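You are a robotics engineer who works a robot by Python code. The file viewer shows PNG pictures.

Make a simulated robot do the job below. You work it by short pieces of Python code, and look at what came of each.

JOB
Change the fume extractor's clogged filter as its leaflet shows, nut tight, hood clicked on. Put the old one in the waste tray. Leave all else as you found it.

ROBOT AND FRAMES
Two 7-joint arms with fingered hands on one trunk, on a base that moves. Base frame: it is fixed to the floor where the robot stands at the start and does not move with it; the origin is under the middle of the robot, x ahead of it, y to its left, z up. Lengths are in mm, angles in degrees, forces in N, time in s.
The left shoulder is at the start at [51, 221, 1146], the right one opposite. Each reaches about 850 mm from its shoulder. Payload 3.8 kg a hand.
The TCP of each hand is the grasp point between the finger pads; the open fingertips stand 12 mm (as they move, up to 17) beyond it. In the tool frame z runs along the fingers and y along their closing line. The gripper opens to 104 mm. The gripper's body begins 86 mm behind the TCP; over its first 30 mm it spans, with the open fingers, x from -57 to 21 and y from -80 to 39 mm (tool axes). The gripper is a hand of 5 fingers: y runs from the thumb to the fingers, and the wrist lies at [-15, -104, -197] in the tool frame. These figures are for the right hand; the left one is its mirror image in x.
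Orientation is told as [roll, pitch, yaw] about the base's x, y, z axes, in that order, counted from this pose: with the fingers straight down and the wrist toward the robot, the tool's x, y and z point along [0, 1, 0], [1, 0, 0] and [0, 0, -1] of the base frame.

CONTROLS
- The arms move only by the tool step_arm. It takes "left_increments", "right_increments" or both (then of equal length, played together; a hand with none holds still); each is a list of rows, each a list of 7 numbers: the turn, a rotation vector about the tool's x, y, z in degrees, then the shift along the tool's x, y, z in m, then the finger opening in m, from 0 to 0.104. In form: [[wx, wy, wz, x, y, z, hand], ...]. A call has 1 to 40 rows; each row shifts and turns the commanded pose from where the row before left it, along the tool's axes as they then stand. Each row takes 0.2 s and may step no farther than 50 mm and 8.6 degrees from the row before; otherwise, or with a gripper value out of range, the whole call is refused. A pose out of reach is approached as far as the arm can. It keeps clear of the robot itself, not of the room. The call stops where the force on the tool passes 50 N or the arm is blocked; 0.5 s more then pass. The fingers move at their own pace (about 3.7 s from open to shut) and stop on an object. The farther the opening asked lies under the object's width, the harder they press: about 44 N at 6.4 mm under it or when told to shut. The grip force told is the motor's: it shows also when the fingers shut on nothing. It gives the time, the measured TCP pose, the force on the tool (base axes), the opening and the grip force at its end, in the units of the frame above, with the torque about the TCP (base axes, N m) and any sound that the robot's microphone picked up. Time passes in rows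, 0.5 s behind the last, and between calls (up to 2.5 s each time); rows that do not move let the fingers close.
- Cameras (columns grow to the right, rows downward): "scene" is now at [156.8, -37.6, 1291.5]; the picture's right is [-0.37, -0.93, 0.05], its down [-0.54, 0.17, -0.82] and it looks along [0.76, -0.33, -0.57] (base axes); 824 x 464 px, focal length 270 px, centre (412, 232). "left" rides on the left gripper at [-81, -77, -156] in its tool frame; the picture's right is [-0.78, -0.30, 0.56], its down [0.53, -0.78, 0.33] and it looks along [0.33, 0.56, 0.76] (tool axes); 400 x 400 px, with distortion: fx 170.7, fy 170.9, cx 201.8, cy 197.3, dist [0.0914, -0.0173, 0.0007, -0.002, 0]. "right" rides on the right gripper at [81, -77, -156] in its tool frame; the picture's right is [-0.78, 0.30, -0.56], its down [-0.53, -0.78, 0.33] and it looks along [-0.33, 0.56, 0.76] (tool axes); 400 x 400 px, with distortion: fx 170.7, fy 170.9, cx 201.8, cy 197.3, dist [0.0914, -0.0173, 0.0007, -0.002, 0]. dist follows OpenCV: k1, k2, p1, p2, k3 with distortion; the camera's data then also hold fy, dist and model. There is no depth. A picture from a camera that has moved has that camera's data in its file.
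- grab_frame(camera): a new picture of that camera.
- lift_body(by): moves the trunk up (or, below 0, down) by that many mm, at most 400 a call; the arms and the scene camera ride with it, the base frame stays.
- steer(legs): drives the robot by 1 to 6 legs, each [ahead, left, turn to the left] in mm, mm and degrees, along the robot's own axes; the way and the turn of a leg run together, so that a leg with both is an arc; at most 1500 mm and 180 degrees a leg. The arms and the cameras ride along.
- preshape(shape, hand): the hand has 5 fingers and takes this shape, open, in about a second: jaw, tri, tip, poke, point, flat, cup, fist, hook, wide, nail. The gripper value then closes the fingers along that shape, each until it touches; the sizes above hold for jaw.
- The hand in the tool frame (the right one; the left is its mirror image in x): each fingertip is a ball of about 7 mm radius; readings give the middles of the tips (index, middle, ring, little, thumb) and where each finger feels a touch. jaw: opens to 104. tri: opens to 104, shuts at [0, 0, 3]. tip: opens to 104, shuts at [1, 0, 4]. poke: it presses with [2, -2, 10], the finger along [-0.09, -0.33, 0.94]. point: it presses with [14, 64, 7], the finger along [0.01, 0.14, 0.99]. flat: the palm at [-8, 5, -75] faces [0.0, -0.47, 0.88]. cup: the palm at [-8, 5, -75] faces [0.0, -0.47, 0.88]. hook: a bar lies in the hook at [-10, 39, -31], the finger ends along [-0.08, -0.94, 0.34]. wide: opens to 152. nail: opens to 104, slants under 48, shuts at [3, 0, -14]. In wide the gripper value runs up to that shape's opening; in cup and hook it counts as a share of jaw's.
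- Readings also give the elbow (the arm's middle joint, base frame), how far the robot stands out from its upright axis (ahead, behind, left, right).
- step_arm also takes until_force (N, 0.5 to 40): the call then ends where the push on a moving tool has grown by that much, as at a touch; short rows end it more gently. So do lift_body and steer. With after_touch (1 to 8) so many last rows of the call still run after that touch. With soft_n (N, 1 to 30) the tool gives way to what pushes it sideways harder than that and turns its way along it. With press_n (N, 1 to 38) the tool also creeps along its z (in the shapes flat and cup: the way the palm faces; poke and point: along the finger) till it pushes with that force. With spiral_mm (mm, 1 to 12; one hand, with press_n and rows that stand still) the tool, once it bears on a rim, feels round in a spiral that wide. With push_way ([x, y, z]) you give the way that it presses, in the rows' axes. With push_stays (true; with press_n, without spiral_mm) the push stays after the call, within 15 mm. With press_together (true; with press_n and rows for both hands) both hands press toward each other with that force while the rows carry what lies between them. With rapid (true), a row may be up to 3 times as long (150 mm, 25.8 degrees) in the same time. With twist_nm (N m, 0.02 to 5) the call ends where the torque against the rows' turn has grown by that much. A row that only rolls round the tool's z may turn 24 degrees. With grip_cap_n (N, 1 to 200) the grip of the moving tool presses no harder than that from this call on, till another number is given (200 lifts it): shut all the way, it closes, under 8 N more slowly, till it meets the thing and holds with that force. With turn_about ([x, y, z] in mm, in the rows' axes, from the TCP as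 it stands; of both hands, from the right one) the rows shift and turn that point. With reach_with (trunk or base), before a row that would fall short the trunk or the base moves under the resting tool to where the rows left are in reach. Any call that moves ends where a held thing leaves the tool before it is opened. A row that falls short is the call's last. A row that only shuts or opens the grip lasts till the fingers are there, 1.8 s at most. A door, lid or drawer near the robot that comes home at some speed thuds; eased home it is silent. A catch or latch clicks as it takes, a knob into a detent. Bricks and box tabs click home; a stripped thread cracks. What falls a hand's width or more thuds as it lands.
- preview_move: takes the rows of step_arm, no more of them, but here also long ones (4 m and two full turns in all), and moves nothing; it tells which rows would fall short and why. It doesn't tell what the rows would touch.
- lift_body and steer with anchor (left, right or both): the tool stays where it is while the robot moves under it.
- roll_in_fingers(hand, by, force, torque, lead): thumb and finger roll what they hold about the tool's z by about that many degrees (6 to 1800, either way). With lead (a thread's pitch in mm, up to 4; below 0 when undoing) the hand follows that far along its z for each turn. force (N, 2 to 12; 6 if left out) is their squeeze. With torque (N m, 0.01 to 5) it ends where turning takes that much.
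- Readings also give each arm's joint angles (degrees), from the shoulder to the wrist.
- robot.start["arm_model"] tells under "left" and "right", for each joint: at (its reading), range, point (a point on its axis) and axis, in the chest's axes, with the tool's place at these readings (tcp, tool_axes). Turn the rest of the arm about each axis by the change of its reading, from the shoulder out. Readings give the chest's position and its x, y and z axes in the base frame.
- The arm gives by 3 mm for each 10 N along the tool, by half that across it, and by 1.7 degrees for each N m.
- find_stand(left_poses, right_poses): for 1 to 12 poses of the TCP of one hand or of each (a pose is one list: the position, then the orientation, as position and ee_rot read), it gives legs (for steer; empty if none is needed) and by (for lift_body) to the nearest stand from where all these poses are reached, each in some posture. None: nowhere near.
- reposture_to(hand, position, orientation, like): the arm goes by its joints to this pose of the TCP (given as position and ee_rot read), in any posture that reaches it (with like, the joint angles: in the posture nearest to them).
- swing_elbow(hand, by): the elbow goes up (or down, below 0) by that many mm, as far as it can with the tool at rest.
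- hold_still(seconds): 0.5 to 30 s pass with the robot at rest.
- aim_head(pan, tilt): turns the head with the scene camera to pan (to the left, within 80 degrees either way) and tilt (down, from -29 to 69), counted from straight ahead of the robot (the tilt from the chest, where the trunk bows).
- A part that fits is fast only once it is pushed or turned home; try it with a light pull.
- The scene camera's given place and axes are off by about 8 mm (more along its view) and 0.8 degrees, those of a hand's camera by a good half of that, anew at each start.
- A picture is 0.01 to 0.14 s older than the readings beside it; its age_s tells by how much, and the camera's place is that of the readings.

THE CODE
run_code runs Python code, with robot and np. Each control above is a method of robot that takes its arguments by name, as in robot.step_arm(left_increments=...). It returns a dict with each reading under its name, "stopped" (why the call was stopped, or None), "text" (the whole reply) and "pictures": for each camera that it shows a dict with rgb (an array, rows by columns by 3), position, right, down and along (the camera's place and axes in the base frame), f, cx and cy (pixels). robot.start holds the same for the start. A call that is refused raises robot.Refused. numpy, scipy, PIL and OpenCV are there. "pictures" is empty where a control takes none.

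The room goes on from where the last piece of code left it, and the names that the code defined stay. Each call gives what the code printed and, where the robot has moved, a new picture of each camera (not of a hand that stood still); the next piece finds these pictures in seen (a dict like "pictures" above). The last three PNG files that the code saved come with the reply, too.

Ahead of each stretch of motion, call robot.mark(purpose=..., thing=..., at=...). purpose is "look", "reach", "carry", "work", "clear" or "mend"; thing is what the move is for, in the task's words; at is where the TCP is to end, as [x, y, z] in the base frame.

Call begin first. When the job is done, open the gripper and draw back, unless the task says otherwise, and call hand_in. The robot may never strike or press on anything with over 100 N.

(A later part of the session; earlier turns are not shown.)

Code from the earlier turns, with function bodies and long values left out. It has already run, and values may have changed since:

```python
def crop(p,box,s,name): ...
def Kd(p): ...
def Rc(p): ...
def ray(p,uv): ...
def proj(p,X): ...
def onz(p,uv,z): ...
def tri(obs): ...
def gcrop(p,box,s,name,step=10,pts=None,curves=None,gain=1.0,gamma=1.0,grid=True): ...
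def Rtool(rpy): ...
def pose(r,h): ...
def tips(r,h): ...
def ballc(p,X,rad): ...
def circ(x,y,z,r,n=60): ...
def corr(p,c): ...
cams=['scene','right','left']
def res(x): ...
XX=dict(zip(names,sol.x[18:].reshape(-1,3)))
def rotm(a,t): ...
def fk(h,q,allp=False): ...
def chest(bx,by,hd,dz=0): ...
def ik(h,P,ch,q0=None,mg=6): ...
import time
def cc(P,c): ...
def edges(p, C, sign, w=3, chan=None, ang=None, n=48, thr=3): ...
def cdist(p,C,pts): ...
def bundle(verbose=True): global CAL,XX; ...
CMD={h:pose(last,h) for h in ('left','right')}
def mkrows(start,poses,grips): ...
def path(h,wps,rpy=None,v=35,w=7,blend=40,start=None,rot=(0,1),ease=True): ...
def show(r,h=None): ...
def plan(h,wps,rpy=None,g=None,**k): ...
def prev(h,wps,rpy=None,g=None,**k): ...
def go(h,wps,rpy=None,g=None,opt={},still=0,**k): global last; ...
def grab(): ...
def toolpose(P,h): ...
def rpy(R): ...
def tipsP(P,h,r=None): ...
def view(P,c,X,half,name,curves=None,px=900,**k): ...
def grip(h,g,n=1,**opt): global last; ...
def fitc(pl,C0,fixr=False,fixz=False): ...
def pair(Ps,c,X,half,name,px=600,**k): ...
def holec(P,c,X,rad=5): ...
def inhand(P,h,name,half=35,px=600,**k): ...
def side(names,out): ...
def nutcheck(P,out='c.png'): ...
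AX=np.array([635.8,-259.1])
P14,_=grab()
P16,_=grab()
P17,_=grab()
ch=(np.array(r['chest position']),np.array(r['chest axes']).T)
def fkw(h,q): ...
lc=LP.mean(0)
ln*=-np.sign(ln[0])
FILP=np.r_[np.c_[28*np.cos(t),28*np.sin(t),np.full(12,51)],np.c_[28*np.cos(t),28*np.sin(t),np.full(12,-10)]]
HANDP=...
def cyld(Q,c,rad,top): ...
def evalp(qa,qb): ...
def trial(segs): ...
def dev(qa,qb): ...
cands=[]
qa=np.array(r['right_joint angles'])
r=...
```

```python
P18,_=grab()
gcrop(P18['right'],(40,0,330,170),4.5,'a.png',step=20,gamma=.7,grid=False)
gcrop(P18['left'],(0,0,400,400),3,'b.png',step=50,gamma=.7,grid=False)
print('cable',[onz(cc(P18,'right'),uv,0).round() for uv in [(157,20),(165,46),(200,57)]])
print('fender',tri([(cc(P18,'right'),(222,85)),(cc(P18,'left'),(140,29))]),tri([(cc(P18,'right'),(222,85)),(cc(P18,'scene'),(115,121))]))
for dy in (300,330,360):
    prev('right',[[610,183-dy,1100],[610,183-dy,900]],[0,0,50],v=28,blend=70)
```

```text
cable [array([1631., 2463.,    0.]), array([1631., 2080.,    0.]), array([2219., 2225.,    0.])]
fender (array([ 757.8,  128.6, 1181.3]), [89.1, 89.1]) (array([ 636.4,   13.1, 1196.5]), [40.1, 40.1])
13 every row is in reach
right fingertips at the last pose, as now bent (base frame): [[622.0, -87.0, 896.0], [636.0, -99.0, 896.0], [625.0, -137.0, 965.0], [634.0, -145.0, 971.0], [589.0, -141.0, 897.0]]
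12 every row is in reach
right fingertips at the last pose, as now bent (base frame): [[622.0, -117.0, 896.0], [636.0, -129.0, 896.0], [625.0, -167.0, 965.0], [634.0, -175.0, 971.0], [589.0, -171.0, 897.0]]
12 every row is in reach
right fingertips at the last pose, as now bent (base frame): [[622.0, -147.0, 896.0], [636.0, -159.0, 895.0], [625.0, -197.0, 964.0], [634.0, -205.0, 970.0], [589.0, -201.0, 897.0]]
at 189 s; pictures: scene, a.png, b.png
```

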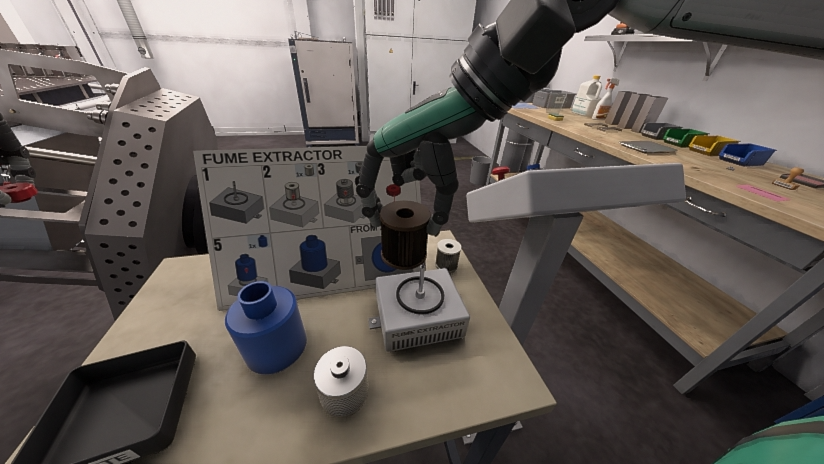

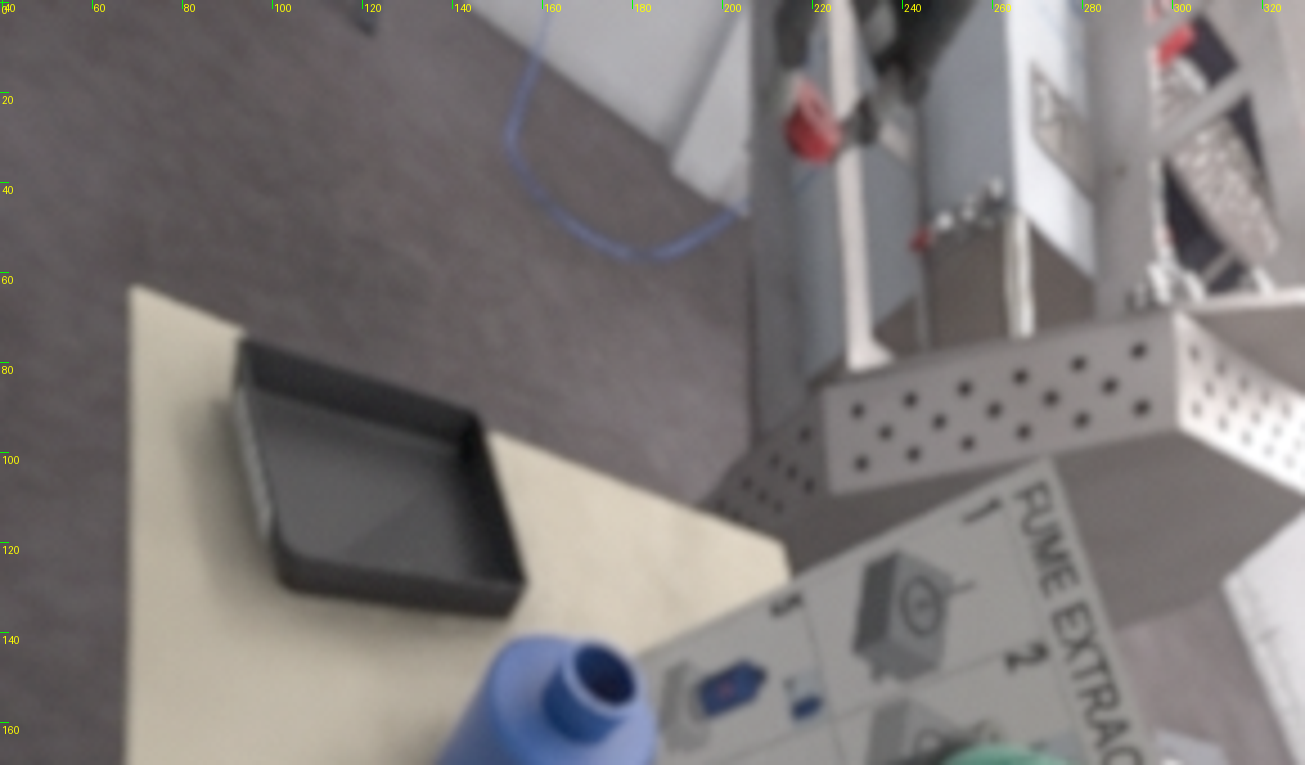

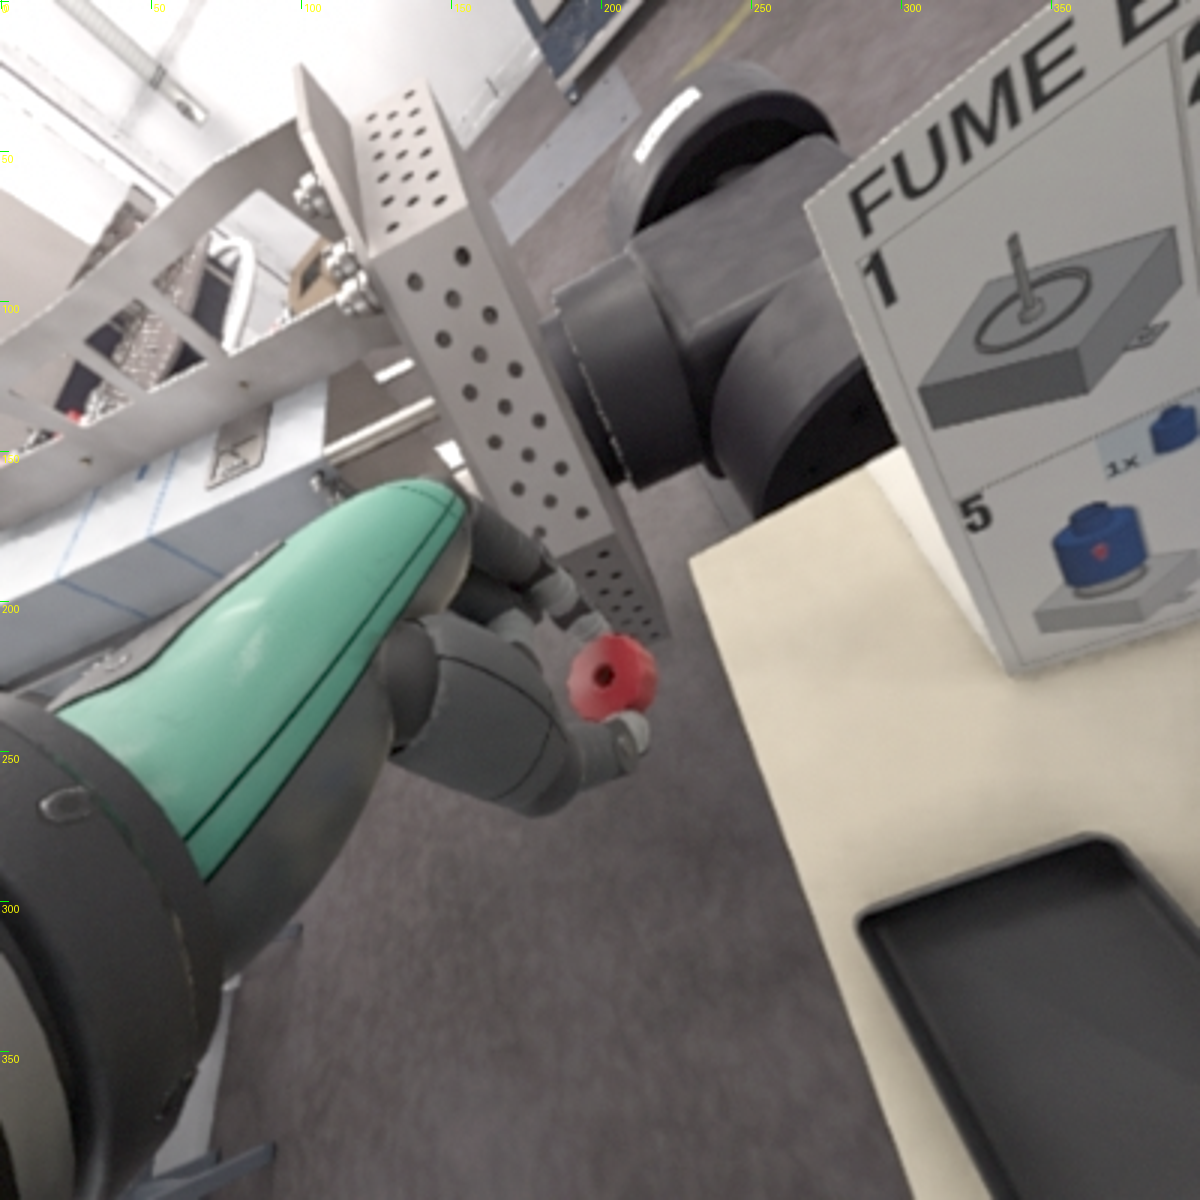

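```python
f1=tri([(cc(P18,'right'),(300,69)),(cc(P18,'left'),(122,86))]); f2=tri([(cc(P18,'right'),(301,94)),(cc(P18,'left'),(155.5,68))]); f3=tri([(cc(P18,'right'),(224,109)),(cc(P18,'left'),(204,176))]); print(f1,f2,f3)
print('other legs on floor',[onz(cc(P18,'left'),uv,0).round() for uv in [(100,310),(91,385)]])
if min(f1[0][0],f2[0][0],f3[0][0])>950:
    robot.mark(purpose="carry",thing="clogged filter",at=[614,187,903])
    r=robot.steer(legs=[[0,335,0]]); last=r; show(r)
    if not r['stopped']:
        CMD['right']=pose(r,'right')
        ps,rows=plan('right',[[614,187,1060],[614,187,915]],[0,0,50],v=26,blend=40)
        t=robot.preview_move(right_increments=rows)['text']; print(t)
        if t.startswith('every row'):
            r=go('right',[[614,187,1060],[614,187,915]],[0,0,50],v=26,blend=40)
            if not r['stopped']: r=go('right',[[614,187,894]],v=2,ease=False,opt=dict(until_force=2.5))
```

```text
(array([1258. ,  321.2, 1129.1]), [0.5, 0.5]) (array([1244.6,  223.5, 1103.4]), [0.3, 0.3]) (array([1044.9,  295.1,  887.2]), [2.4, 2.4])
other legs on floor [array([1180., 2291.,    0.]), array([ 639., 2357.,    0.])]
t: 191.7
left_position: [779.5, 575.4, 1123.7]
left_ee_rot: [0.0, 0.1, 0.1]
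left_wrist_force: [0.2, 0.3, -0.6]
left_wrist_torque: [0.01, 0.0, -0.01]
left_grip_width: 25.2
left_grasp_force: 8.9
left_shape: tip
left_fingertips: [[0.9, 19.6, 4.7], [8.7, -2.2, -58.6], [25.1, -4.0, -66.4], [36.9, -4.2, -71.1], [0.6, -20.7, 2.6]]
left_touch: [[1.0, 14.9, 4.5], -, -, -, [-0.3, -15.4, 2.2]]
left_joint angles: [109.8, 54.6, -77.3, 83.6, 76.6, -80.4, 28.5]
left_elbow: [400.6, 719.3, 1190.1]
right_position: [564.4, 139.3, 1130.5]
right_ee_rot: [-0.1, -0.1, 49.9]
right_wrist_force: [-0.6, -0.4, -0.9]
right_wrist_torque: [0.02, 0.02, 0.01]
right_grip_width: 47.6
right_grasp_force: 12.3
right_shape: tri
right_fingertips: [[10.0, 30.4, 4.2], [-8.1, 30.4, 3.9], [-26.2, -4.0, -64.6], [-36.9, -4.8, -71.1], [1.2, -32.2, 2.6]]
right_touch: [[9.3, 26.0, 4.3], [-6.1, 25.4, 4.3], -, -, [0.1, -27.4, 2.6]]
right_joint angles: [-15.9, 117.1, 52.3, 124.0, 122.2, -58.5, 3.8]
right_elbow: [295.8, -194.8, 1277.1]
stopped: None

every row is in reach
right fingertips at the last pose, as now bent (base frame): [[626.0, 217.0, 910.0], [640.0, 206.0, 910.0], [630.0, 168.0, 979.0], [639.0, 160.0, 985.0], [593.0, 163.0, 911.0]]
t: 194.4
right_position: [613.0, 188.4, 914.4]
right_ee_rot: [0.0, 0.0, 49.9]
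right_wrist_force: [0.2, -0.4, -0.6]
right_wrist_torque: [0.01, 0.01, 0.0]
right_grip_width: 48.0
right_grasp_force: 12.3
right_shape: tri
right_fingertips: [[8.7, 31.3, 3.9], [-8.9, 30.0, 4.5], [-26.2, -4.0, -64.6], [-36.9, -4.8, -71.1], [1.2, -32.2, 2.6]]
right_touch: [[7.5, 27.0, 4.1], [-5.6, 27.1, 4.2], -, -, [1.1, -26.7, 3.0]]
right_joint angles: [-41.2, 134.6, 38.8, 123.4, 87.2, -24.3, 25.1]
right_elbow: [391.9, -141.5, 1271.2]
right joints allow a turn about the tool's z of: [0.0, 0.0]
stopped: None

t: 196.5
right_position: [613.1, 187.4, 904.0]
right_ee_rot: [-0.1, 0.1, 49.9]
right_wrist_force: [0.4, -0.6, -0.3]
right_wrist_torque: [0.0, 0.06, 0.0]
right_grip_width: 47.9
right_grasp_force: 11.6
right_shape: tri
right_fingertips: [[8.7, 31.3, 3.9], [-8.9, 30.0, 4.5], [-26.2, -4.0, -64.6], [-36.9, -4.8, -71.1], [1.0, -32.6, 2.6]]
right_touch: [[7.7, 27.2, 3.8], [-6.2, 27.2, 3.8], -, -, [0.8, -27.1, 2.9]]
right_joint angles: [-42.4, 135.3, 38.2, 123.1, 84.6, -23.3, 27.1]
right_elbow: [399.6, -137.6, 1268.5]
right joints allow a turn about the tool's z of: [0.0, 0.0]
stopped in row 8 (right hand): the force on the tool changed by as much as was asked; the commanded pose now lies on the row's line, as far along as the tool got
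stopped: stopped in row 8 (right hand): the force on the tool changed by as much as was asked; the commanded pose now lies on the row's line, as far along as the tool got
at 196 s; pictures: scene, right, left
```

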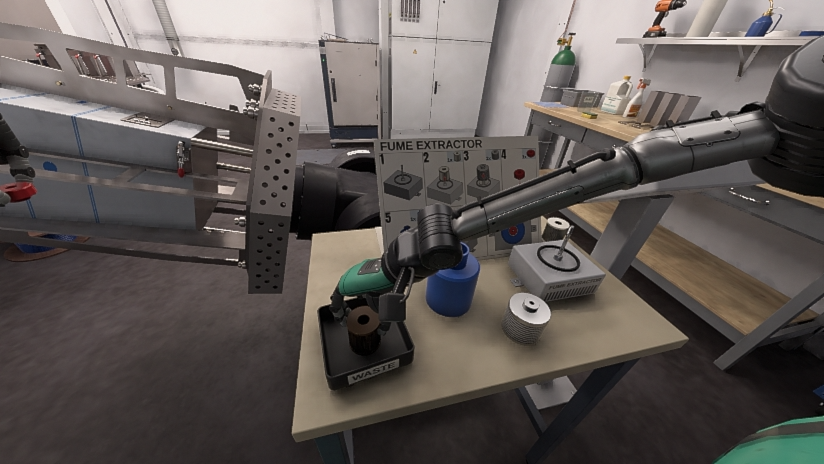

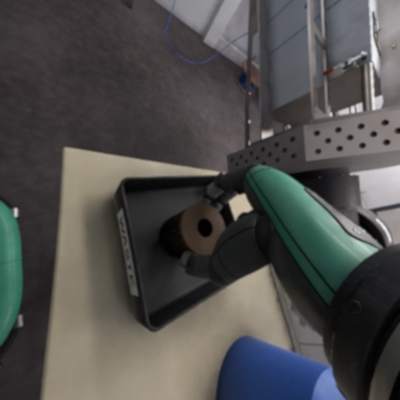

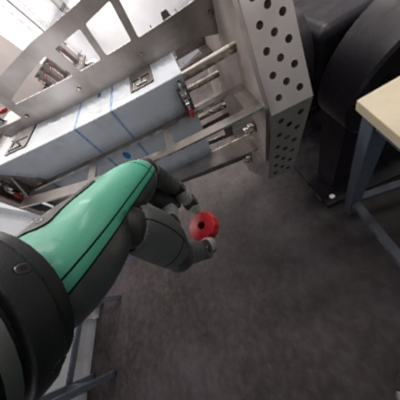

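```python
CMD['right']=(np.array([613.6,187.3,904.2]),Rtool([0,0,50]))
robot.mark(purpose="clear",thing="clogged filter",at=[630,175,1055])
r=grip('right',74,1)
r=go('right',[[614,187,990],[630,175,1055]],v=26,blend=30)
NF=XX['newtop'][:2].copy(); print(NF)
robot.mark(purpose="reach",thing="new filter",at=[754,-380,902])
if not r['stopped'] and r['right_position'][2]>1045:
    r=robot.steer(legs=[[0,-335,0]]); last=r; print(r['text'])
    CMD['right']=pose(r,'right'); CMD['left']=pose(r,'left')
    wps=[[NF[0]-3,NF[1],1050],[*NF,945]]
    ps,rows=plan('right',wps,[0,0,0],v=26,blend=50,rot=(0,.7))
    t=robot.preview_move(right_increments=rows)['text']; print(t)
    print('leaflet clearance',min((((p+HANDP@R.T)-lc)@ln)[(p+HANDP@R.T)[:,1]>-345].min() for p,R in ps))
    if t.startswith('every row') and not r['stopped']:
        r=go('right',wps,[0,0,0],v=26,blend=50,rot=(0,.7))
P19,_=grab()
print(toolpose(P19,'right')[0],rpy(toolpose(P19,'right')[1]))
cv=[circ(*NF,911,27.5),circ(*NF,911,9),circ(*NF,851,27.5),circ(*AX,999,3.5),circ(*AX,911,9)]
for c,n,hf in zip(cams[:2],'ab',(45,70)):
    view(P19,c,[*NF,915],hf,n+'.png',curves=cv,gamma=.75,step=10)
nutcheck(P19)
```

```text
t: 198.2
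right_position: [613.1, 188.2, 903.4]
right_ee_rot: [-0.1, 0.0, 49.9]
right_wrist_force: [0.5, -0.3, 0.4]
right_mean force: [0.1, 0.07, 0.07]
right_wrist_torque: [0.03, -0.04, 0.03]
right_grip_width: 73.8
right_grasp_force: 0.0
right_shape: tri
right_fingertips: [[9.2, 43.8, 3.6], [-8.2, 43.9, 4.1], [-25.8, -7.5, -55.7], [-37.4, -7.9, -63.1], [0.6, -44.6, 3.7]]
right_joint angles: [-42.4, 135.2, 38.1, 123.3, 84.1, -23.2, 27.4]
right_elbow: [400.3, -139.4, 1268.4]
right joints allow a turn about the tool's z of: [0.0, 0.0]
stopped: None

t: 200.2
right_position: [630.0, 174.8, 1054.8]
right_ee_rot: [-0.1, 0.0, 49.9]
right_wrist_force: [-0.5, 0.6, 0.6]
right_wrist_torque: [0.01, -0.02, 0.02]
right_grip_width: 73.8
right_grasp_force: 0.0
right_shape: tri
right_fingertips: [[9.2, 43.8, 3.6], [-8.2, 43.9, 4.1], [-25.8, -7.5, -55.7], [-36.3, -7.3, -62.3], [0.6, -44.6, 3.7]]
right_joint angles: [-31.2, 128.7, 51.2, 116.8, 115.4, -44.2, 4.2]
right_elbow: [357.1, -159.6, 1287.0]
right joints allow a turn about the tool's z of: [90.0, -90.0]
stopped: None

[ 753.57 -380.68]
t: 202.7
left_position: [779.5, 245.4, 1121.5]
left_ee_rot: [-0.1, 0.1, 0.1]
left_wrist_force: [-0.2, 0.1, -0.1]
left_wrist_torque: [-0.02, -0.01, -0.01]
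left_grip_width: 25.2
left_grasp_force: 9.2
left_shape: tip
left_fingertips: [[0.9, 19.6, 4.7], [8.7, -2.2, -58.6], [25.1, -4.0, -66.4], [36.9, -4.2, -71.1], [0.6, -20.7, 2.6]]
left_touch: [[1.1, 14.5, 3.9], -, -, -, [-1.1, -16.7, 3.5]]
left_joint angles: [109.9, 54.6, -77.2, 83.6, 76.5, -80.5, 28.5]
left_elbow: [399.8, 387.4, 1190.6]
right_position: [630.1, -155.1, 1055.0]
right_ee_rot: [-0.1, 0.1, 49.9]
right_wrist_force: [0.2, 0.2, -0.1]
right_wrist_torque: [-0.02, 0.01, -0.05]
right_grip_width: 73.8
right_grasp_force: 0.0
right_shape: tri
right_fingertips: [[9.2, 43.8, 3.6], [-8.2, 43.9, 4.1], [-25.8, -7.5, -55.7], [-36.3, -7.3, -62.3], [0.6, -44.6, 3.7]]
right_joint angles: [-31.2, 128.8, 51.2, 116.8, 115.4, -44.2, 4.2]
right_elbow: [358.2, -491.5, 1290.7]
trunk travel left (down, up): [-224.0, 233.0]
robot x, y, heading: [162.0, -57.1, -0.1]
stands out: [662.0, 350.0, 514.0, 509.0]
chest position: [176.1, -55.4, 1151.5]
chest axes: [[0.9898, 0.0012, -0.1425], [-0.0015, 1.0, -0.0021], [0.1425, 0.0023, 0.9898]]
head pan, tilt: [-21.8, 26.9]
every row is in reach
right fingertips at the last pose, as now bent (base frame): [[798.0, -373.0, 941.0], [798.0, -391.0, 941.0], [747.0, -408.0, 1000.0], [746.0, -419.0, 1007.0], [709.0, -382.0, 942.0]]
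leaflet clearance 29.84774738382277
t: 206.3
right_position: [754.0, -382.0, 945.1]
right_ee_rot: [0.0, 0.0, 0.1]
right_wrist_force: [-2.0, 0.6, 0.0]
right_wrist_torque: [0.02, -0.01, -0.02]
right_grip_width: 73.8
right_grasp_force: 0.0
right_shape: tri
right_fingertips: [[9.2, 43.8, 3.6], [-8.2, 43.9, 4.1], [-25.8, -7.5, -55.7], [-36.3, -7.3, -62.3], [0.6, -44.6, 3.7]]
right_joint angles: [-35.8, 126.2, 28.3, 98.3, 87.6, -35.4, 42.6]
right_elbow: [361.1, -507.4, 1260.3]
right joints allow a turn about the tool's z of: [100.0, -90.0]
stopped: None

[ 753.54 -382.52  945.32] [ 0.06 -0.18  0.09]
at 206 s; pictures: scene, right, left, a.png, b.png, c.png
```

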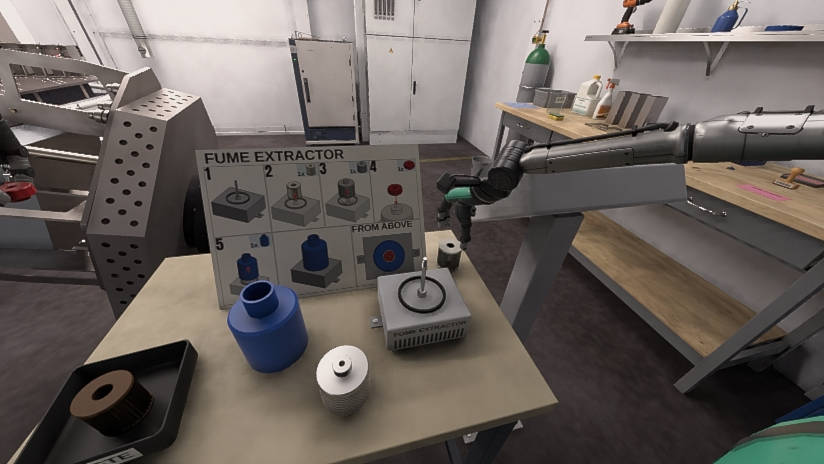

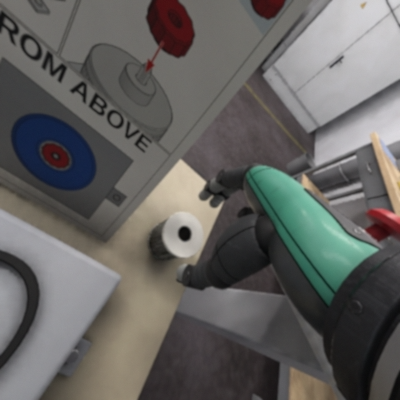

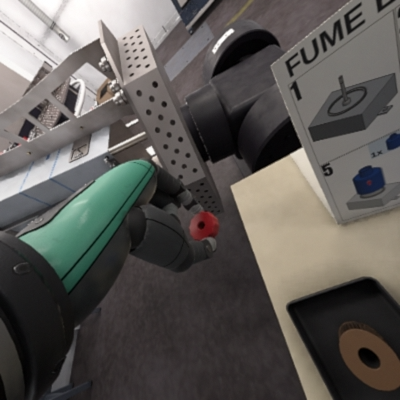

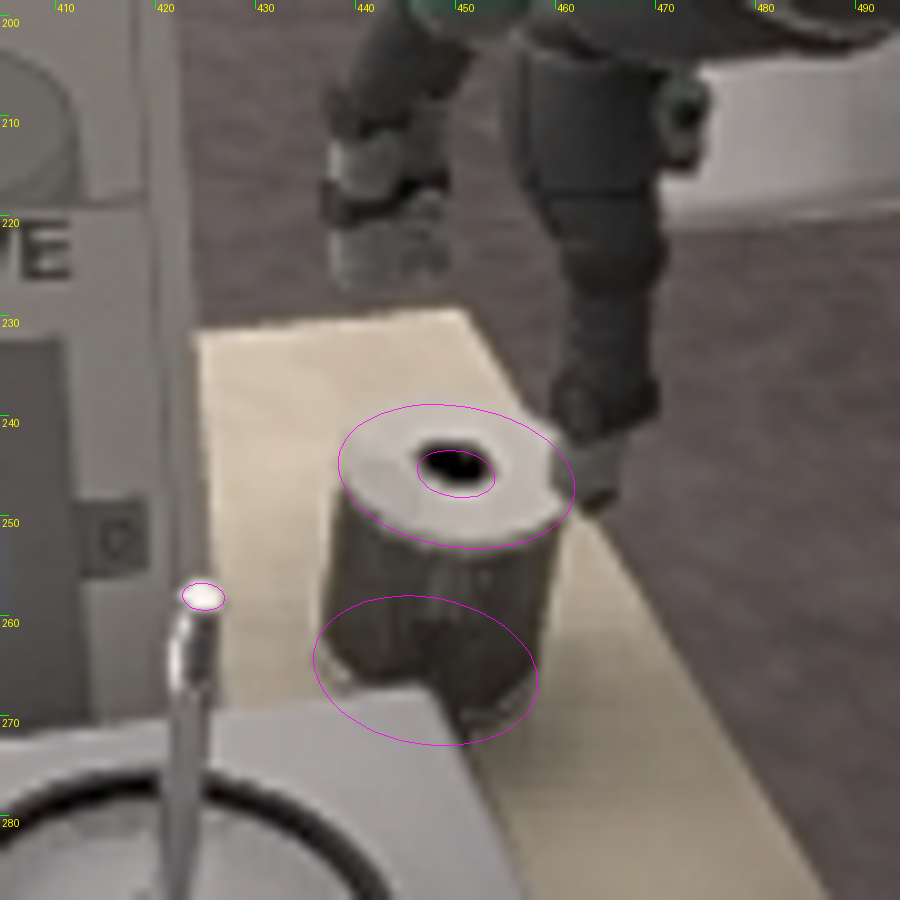

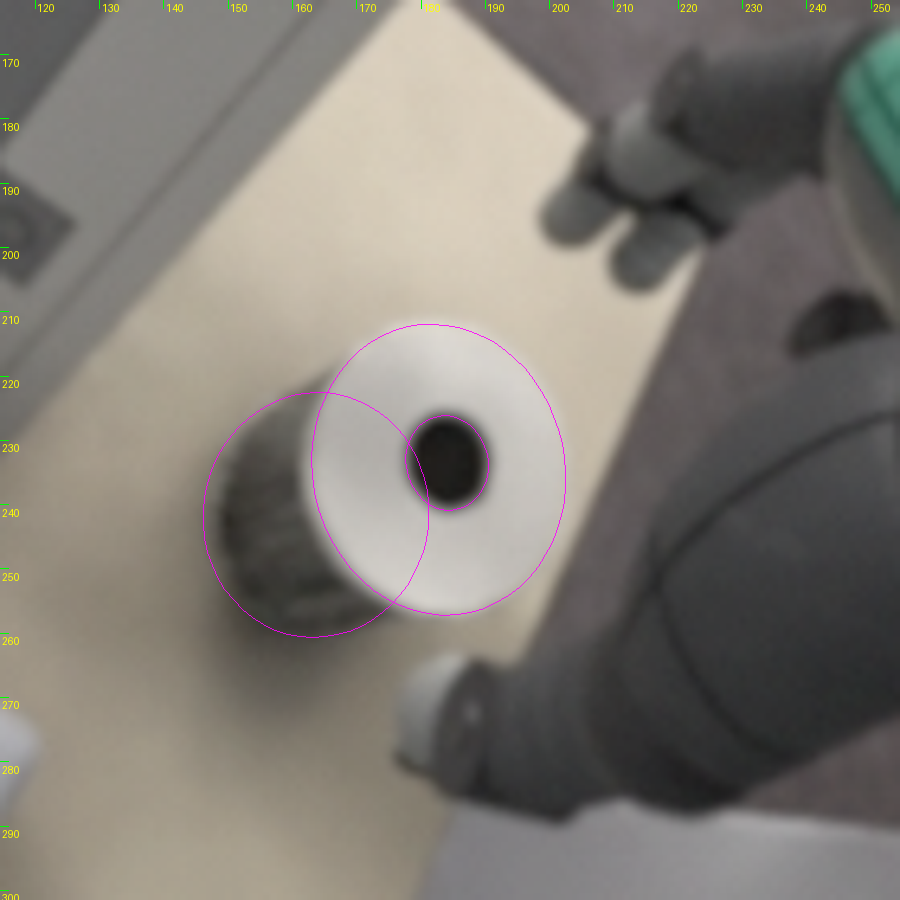

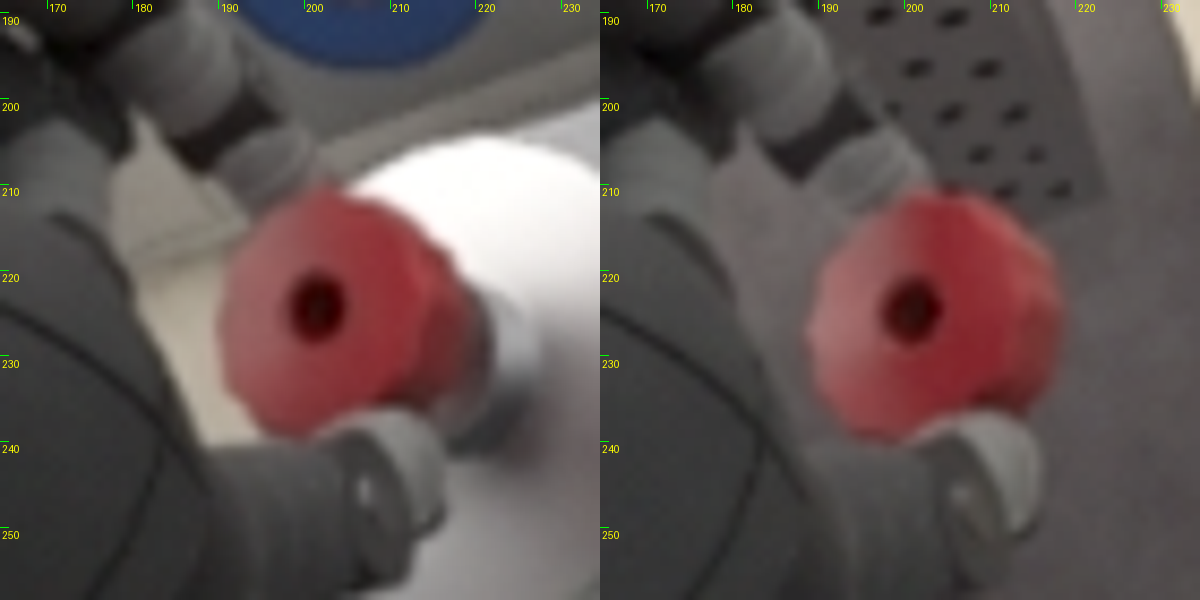

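```python
CMD['right']=(np.array([753.8,-382.1,945.2]),Rtool([0,-.05,0.1]))
r=go('right',[[753.8,-380.9,901.3]],[0,0,0],g=70,v=15)
r=grip('right',0,1,grip_cap_n=12)
P20,_=grab()
if 44<r['right_grip_width']<52 and r['right_grasp_force']>9:
    wps=[[NF[0]-8,NF[1],1085],[*AX,1085],[*AX,1060]]
    ps,rows=plan('right',wps,[0,0,35],v=24,blend=45,rot=(.45,.92))
    t=robot.preview_move(right_increments=rows)['text']; print(t)
    print('rod clearance',[round(cyld(p+FILP@R.T,AX,4,1000)) for p,R in ps])
    if t.startswith('every row'):
        robot.mark(purpose="carry",thing="new filter",at=[636,-259,961])
        r=go('right',wps,[0,0,35],v=24,blend=45,rot=(.45,.92))
P21,_=grab()
print(toolpose(P21,'right')[0],rpy(toolpose(P21,'right')[1]))
cv=[circ(*AX,999,3.5),circ(*AX,911,9),circ(*AX,1070,27.5),circ(*AX,1070,9),circ(*AX,1010,27.5)]
for c,n,hf in zip(cams[:2],'ab',(55,60)):
    view(P21,c,[635,-258,1010],hf,n+'.png',curves=cv,gamma=.75,step=10)
inhand(P17,'right','/tmp/1.bmp',half=50,gamma=.75); inhand(P21,'right','/tmp/2.bmp',half=50,gamma=.75); side(['/tmp/1.bmp','/tmp/2.bmp'],'c.png')
```

```text
t: 207.7
right_position: [754.8, -381.0, 900.8]
right_ee_rot: [0.0, 0.0, 0.1]
right_wrist_force: [0.7, -0.7, -0.1]
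right_wrist_torque: [0.02, 0.03, -0.02]
right_grip_width: 69.7
right_grasp_force: 0.1
right_shape: tri
right_fingertips: [[8.5, 41.5, 4.2], [-9.5, 42.8, 4.2], [-25.8, -7.5, -55.7], [-36.6, -7.6, -61.2], [-0.2, -43.2, 3.4]]
right_joint angles: [-41.3, 127.9, 27.1, 97.6, 81.2, -30.1, 49.3]
right_elbow: [377.6, -496.2, 1249.7]
right joints allow a turn about the tool's z of: [90.0, -10.0]
stopped: None

t: 209.4
right_position: [754.8, -381.0, 901.1]
right_ee_rot: [0.1, 0.0, 0.1]
right_wrist_force: [0.4, 0.6, -0.2]
right_mean force: [0.23, -0.05, 0.08]
right_wrist_torque: [0.0, -0.02, 0.01]
right_grip_width: 46.4
right_grasp_force: 11.9
right_shape: tri
right_fingertips: [[9.4, 29.5, 4.3], [-9.5, 29.8, 3.7], [-24.9, -7.1, -60.2], [-36.5, -6.4, -66.4], [0.7, -34.2, 2.7]]
right_touch: [[8.0, 24.8, 4.6], [-5.9, 26.0, 4.6], -, -, [0.5, -28.5, 2.5]]
right_joint angles: [-41.2, 127.9, 27.1, 97.6, 81.2, -30.2, 49.3]
right_elbow: [377.6, -496.2, 1249.7]
right joints allow a turn about the tool's z of: [90.0, -10.0]
stopped: None

every row is in reach
right fingertips at the last pose, as now bent (base frame): [[656.0, -235.0, 1056.0], [667.0, -250.0, 1056.0], [645.0, -284.0, 1120.0], [652.0, -293.0, 1126.0], [609.0, -279.0, 1057.0]]
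rod clearance [138, 137, 137, 136, 135, 134, 133, 126, 109, 88, 68, 50, 37, 34, 36, 28, 26]
t: 213.2
right_position: [636.6, -259.3, 1059.9]
right_ee_rot: [0.3, 0.1, 35.0]
right_wrist_force: [-0.2, -0.1, -1.1]
right_wrist_torque: [0.02, 0.02, -0.02]
right_grip_width: 46.4
right_grasp_force: 12.6
right_shape: tri
right_fingertips: [[10.1, 29.3, 3.4], [-9.5, 29.8, 3.7], [-25.1, -5.0, -65.1], [-36.6, -6.5, -70.0], [0.9, -33.7, 3.7]]
right_touch: [[8.3, 24.8, 4.0], [-6.8, 25.2, 3.5], -, -, [1.1, -28.9, 3.0]]
right_joint angles: [-19.0, 115.2, 39.3, 118.9, 108.5, -50.8, 9.7]
right_elbow: [300.7, -533.5, 1259.6]
right joints allow a turn about the tool's z of: [130.0, -130.0]
stopped: None

[ 637.42 -260.46 1059.86] [ 0.26 -0.12 34.98]
at 213 s; pictures: scene, right, a.png, b.png, c.png
```

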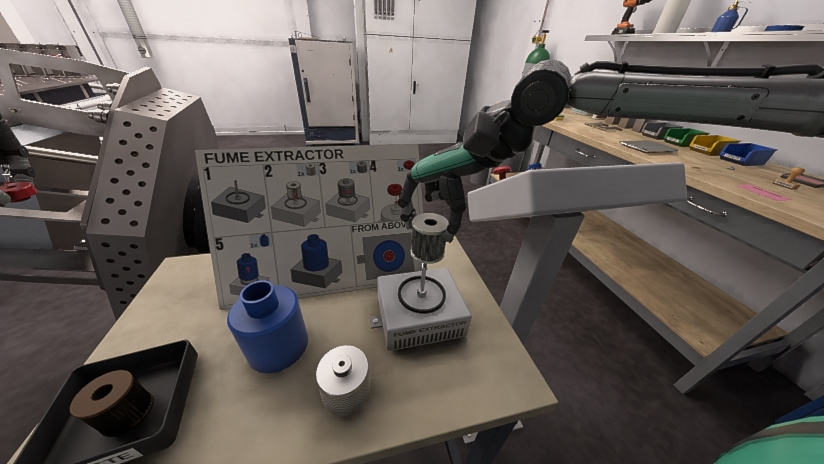

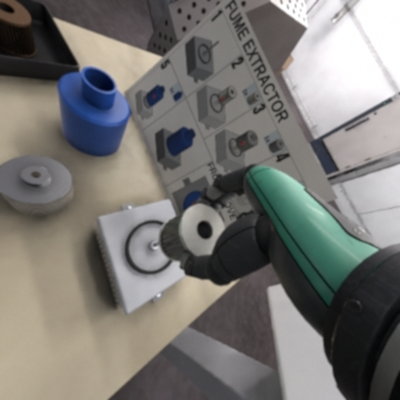

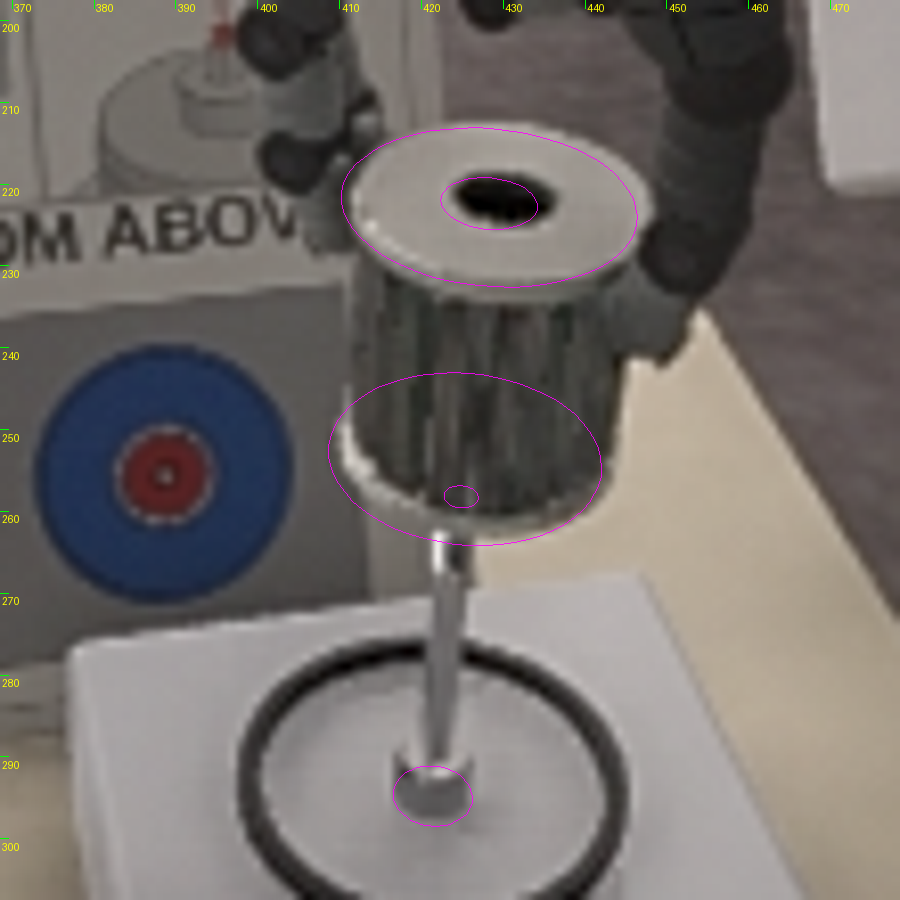

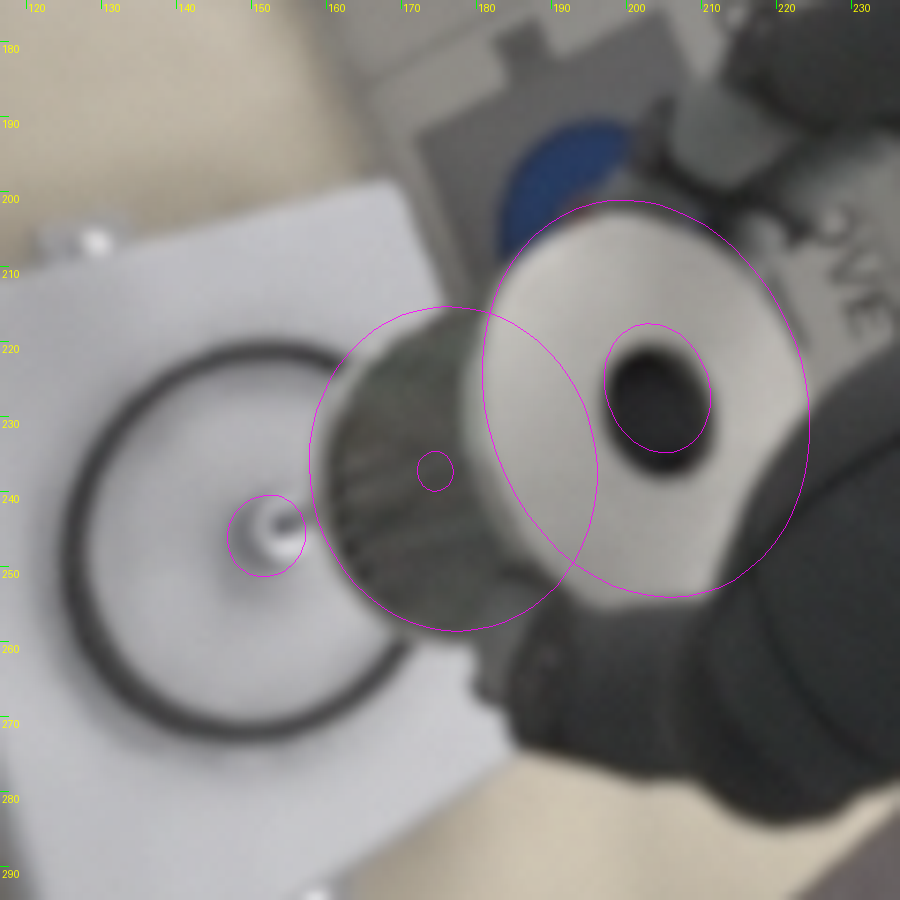

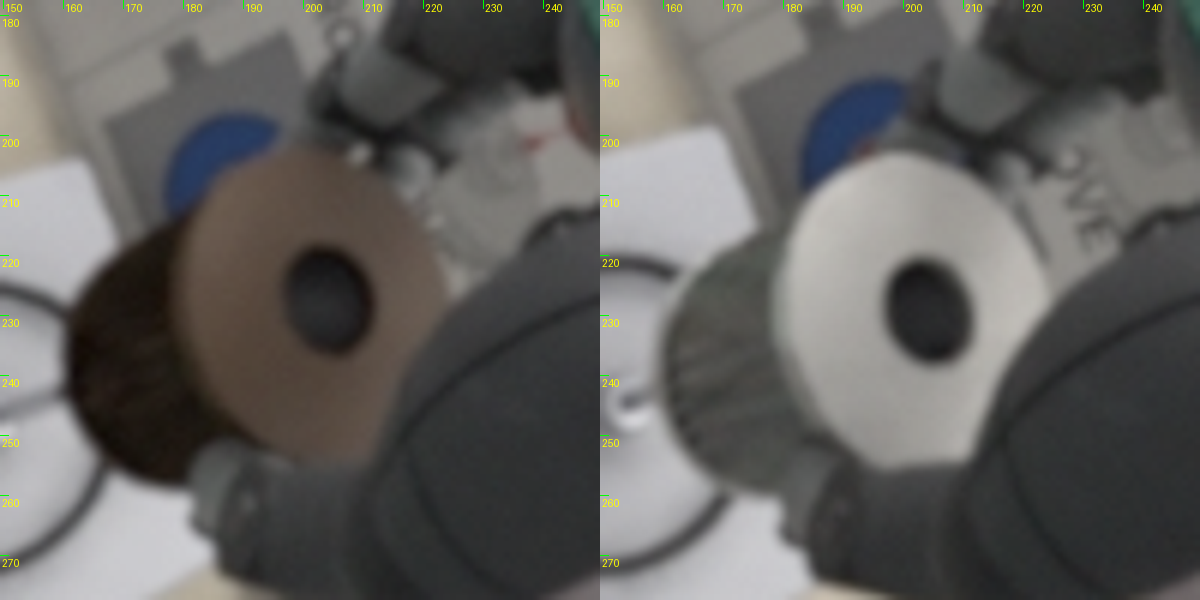

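```python
T=np.array([636.3,-257.0])
ps=path('right',[[*T,1054]],v=7,ease=False); ps+=path('right',[[*T,976]],v=5,start=ps[-1],ease=False)
r=robot.step_arm(right_increments=mkrows(CMD['right'],ps,[0]*len(ps)),until_force=4); last=r; show(r,'right')
CMD['right']=pose(r,'right') if r['stopped'] else ps[-1]
P22,_=grab()
act=(toolpose(P22,'right')[0]+np.array(r['right_position']))/2; print(act)
if not r['stopped']:
    d=np.clip(np.array([636.8,-257.3])-act[:2],-1.5,1.5)*0.7; print(d)
    ps=path('right',[[*(T+d),973]],v=4,ease=False); ps+=path('right',[[*(T+d),955]],v=2,start=ps[-1],ease=False)
    r=robot.step_arm(right_increments=mkrows(CMD['right'],ps,[0]*len(ps)),until_force=4); last=r; show(r,'right')
    CMD['right']=pose(r,'right') if r['stopped'] else ps[-1]
P23,_=grab()
cv=[circ(*AX,999,3.5),circ(*AX,971,27.5),circ(*AX,971,9),circ(*AX,911,27.5)]
for c,n,hf in zip(cams[:2],'ab',(40,55)): pair([P16,P23],c,[635,-259,955],hf,n+'.png',curves=cv,gamma=.75,step=10,px=700)
```

```text
t: 217.2
right_position: [636.9, -257.5, 975.7]
right_ee_rot: [0.3, 0.1, 35.0]
right_wrist_force: [0.3, -0.5, -0.4]
right_wrist_torque: [-0.01, 0.03, 0.03]
right_grip_width: 46.0
right_grasp_force: 12.5
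right_shape: tri
right_fingertips: [[10.1, 29.3, 3.4], [-9.5, 29.8, 3.7], [-25.1, -5.0, -65.1], [-36.6, -6.5, -70.0], [-1.3, -33.6, 2.8]]
right_touch: [[8.2, 25.3, 3.2], [-7.2, 24.6, 4.2], -, -, [0.5, -28.5, 3.2]]
right_joint angles: [-26.7, 114.7, 33.8, 122.7, 96.1, -40.1, 15.2]
right_elbow: [313.6, -533.9, 1241.4]
right joints allow a turn about the tool's z of: [140.0, -150.0]
stopped: None

[ 637.32 -257.35  976.23]
[-0.36  0.04]
t: 219.8
right_position: [637.8, -257.0, 960.1]
right_ee_rot: [0.2, 0.0, 35.0]
right_wrist_force: [0.1, 0.0, 0.9]
right_wrist_torque: [0.02, -0.01, 0.02]
right_grip_width: 46.7
right_grasp_force: 11.8
right_shape: tri
right_fingertips: [[10.1, 29.3, 3.4], [-9.5, 29.8, 3.7], [-25.1, -5.0, -65.1], [-36.6, -6.5, -70.0], [0.9, -33.8, 2.7]]
right_touch: [[8.4, 25.0, 3.6], [-6.5, 25.0, 4.6], -, -, [0.9, -29.3, 3.1]]
right_joint angles: [-28.4, 115.2, 32.6, 122.8, 93.7, -37.7, 16.5]
right_elbow: [316.9, -537.8, 1245.9]
right joints allow a turn about the tool's z of: [140.0, -150.0]
stopped in row 11 (right hand): the force on the tool changed by as much as was asked; the commanded pose now lies on the row's line, as far along as the tool got
stopped: stopped in row 11 (right hand): the force on the tool changed by as much as was asked; the commanded pose now lies on the row's line, as far along as the tool got
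at 220 s; pictures: scene, right, a.png, b.png
```

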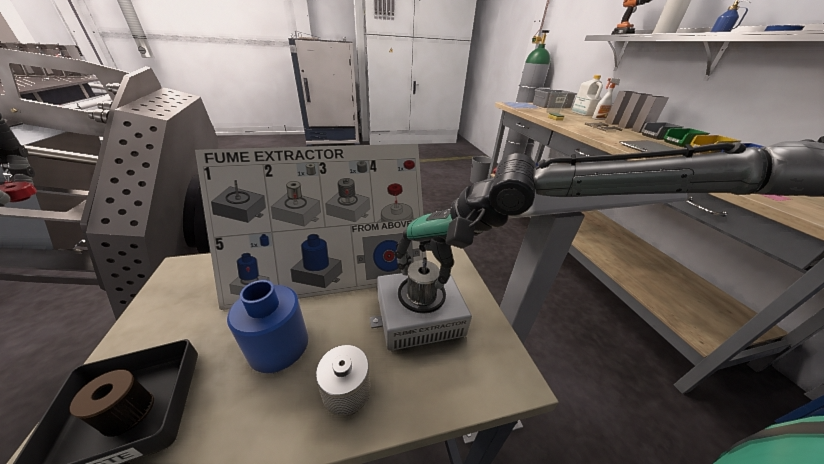

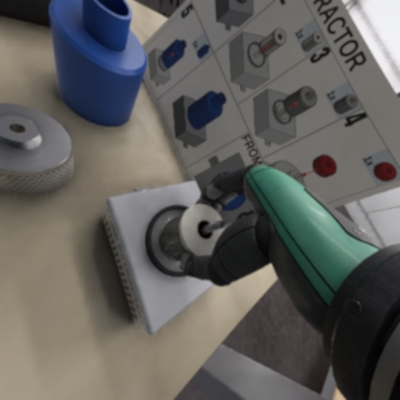

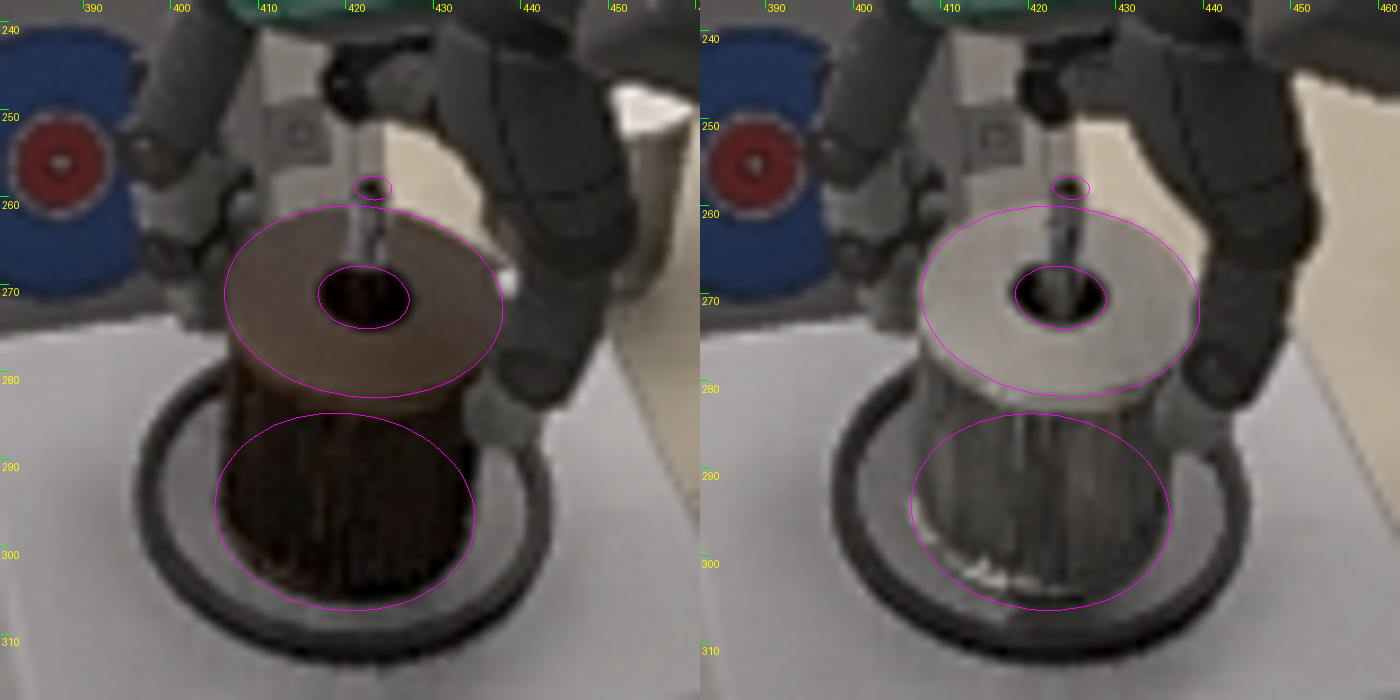

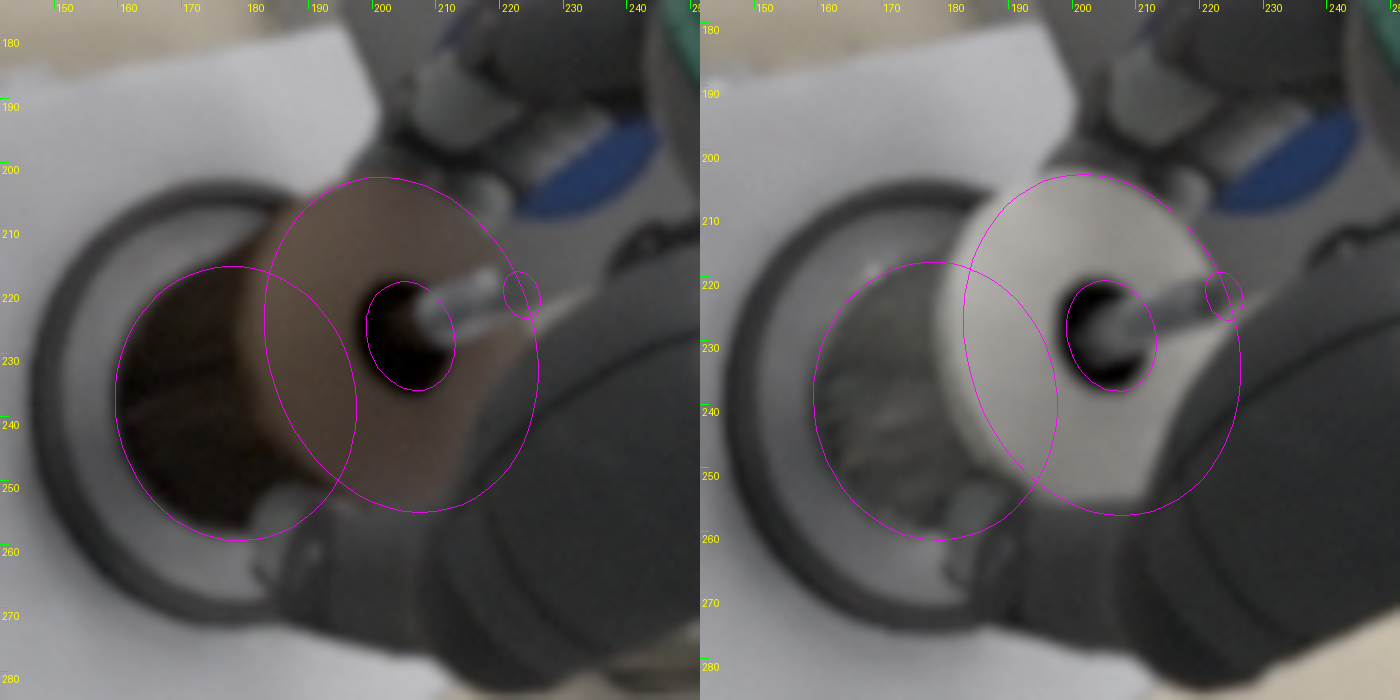

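```python
act=(toolpose(P23,'right')[0]+np.array(last['right_position']))/2; print(act)
CMD['right']=(np.array([636.6,-257.0,act[2]]),Rtool([0.1,0,35]))
robot.mark(purpose="clear",thing="new filter",at=[637,-257,960])
r=grip('right',68,1)
wps=[[636.6,-257,1055],[544.6,-99.3,1035],[544.6,-99.3,904.5]]
ps,rows=plan('right',wps,[0,0,70],g=88,v=26,blend=40,rot=(.2,.75))
t=robot.preview_move(right_increments=rows)['text']; print(len(rows),t)
if t.startswith('every row'):
    robot.mark(purpose="reach",thing="mesh cage over the filter",at=[545,-99,904])
    r=go('right',wps,[0,0,70],g=88,v=26,blend=40,rot=(.2,.75))
P24,_=grab()
print(toolpose(P24,'right')[0],rpy(toolpose(P24,'right')[1]))
inhand(P14,'right','/tmp/1.bmp',half=60,gamma=.75); inhand(P24,'right','/tmp/2.bmp',half=60,gamma=.75); side(['/tmp/1.bmp','/tmp/2.bmp'],'b.png')
```

```text
[ 637.61 -256.91  960.14]
t: 221.4
right_position: [638.2, -257.4, 959.3]
right_ee_rot: [0.3, 0.1, 35.0]
right_wrist_force: [-0.5, -1.0, 0.7]
right_mean force: [0.29, 0.35, 0.56]
right_wrist_torque: [0.01, 0.02, -0.01]
right_grip_width: 70.1
right_grasp_force: 0.0
right_shape: tri
right_fingertips: [[8.1, 40.6, 4.4], [-8.5, 41.1, 4.8], [-25.6, -6.1, -55.9], [-36.4, -7.7, -63.9], [0.5, -42.6, 2.8]]
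right_joint angles: [-28.3, 115.1, 32.5, 122.9, 93.7, -37.8, 16.5]
right_elbow: [317.3, -537.8, 1242.1]
right joints allow a turn about the tool's z of: [140.0, -150.0]
stopped: None

17 every row is in reach
right fingertips at the last pose, as now bent (base frame): [[551.0, -58.0, 901.0], [568.0, -64.0, 901.0], [566.0, -115.0, 961.0], [577.0, -120.0, 969.0], [530.0, -140.0, 902.0]]
t: 225.3
right_position: [543.8, -98.3, 904.4]
right_ee_rot: [0.0, -0.2, 69.9]
right_wrist_force: [-0.5, -0.3, 0.5]
right_wrist_torque: [0.0, 0.05, -0.02]
right_grip_width: 89.7
right_grasp_force: 0.2
right_shape: tri
right_fingertips: [[8.6, 50.8, 4.4], [-9.4, 50.8, 3.7], [-25.6, -6.1, -55.9], [-36.8, -8.5, -62.0], [0.4, -52.7, 2.8]]
right_joint angles: [-44.8, 136.0, 43.2, 129.5, 96.3, -22.7, 4.8]
right_elbow: [405.8, -466.7, 1266.5]
right joints allow a turn about the tool's z of: [0.0, 0.0]
stopped: None

[543.91 -99.01 904.41] [-0.02 -0.31 69.8 ]
at 225 s; pictures: scene, right, b.png
```

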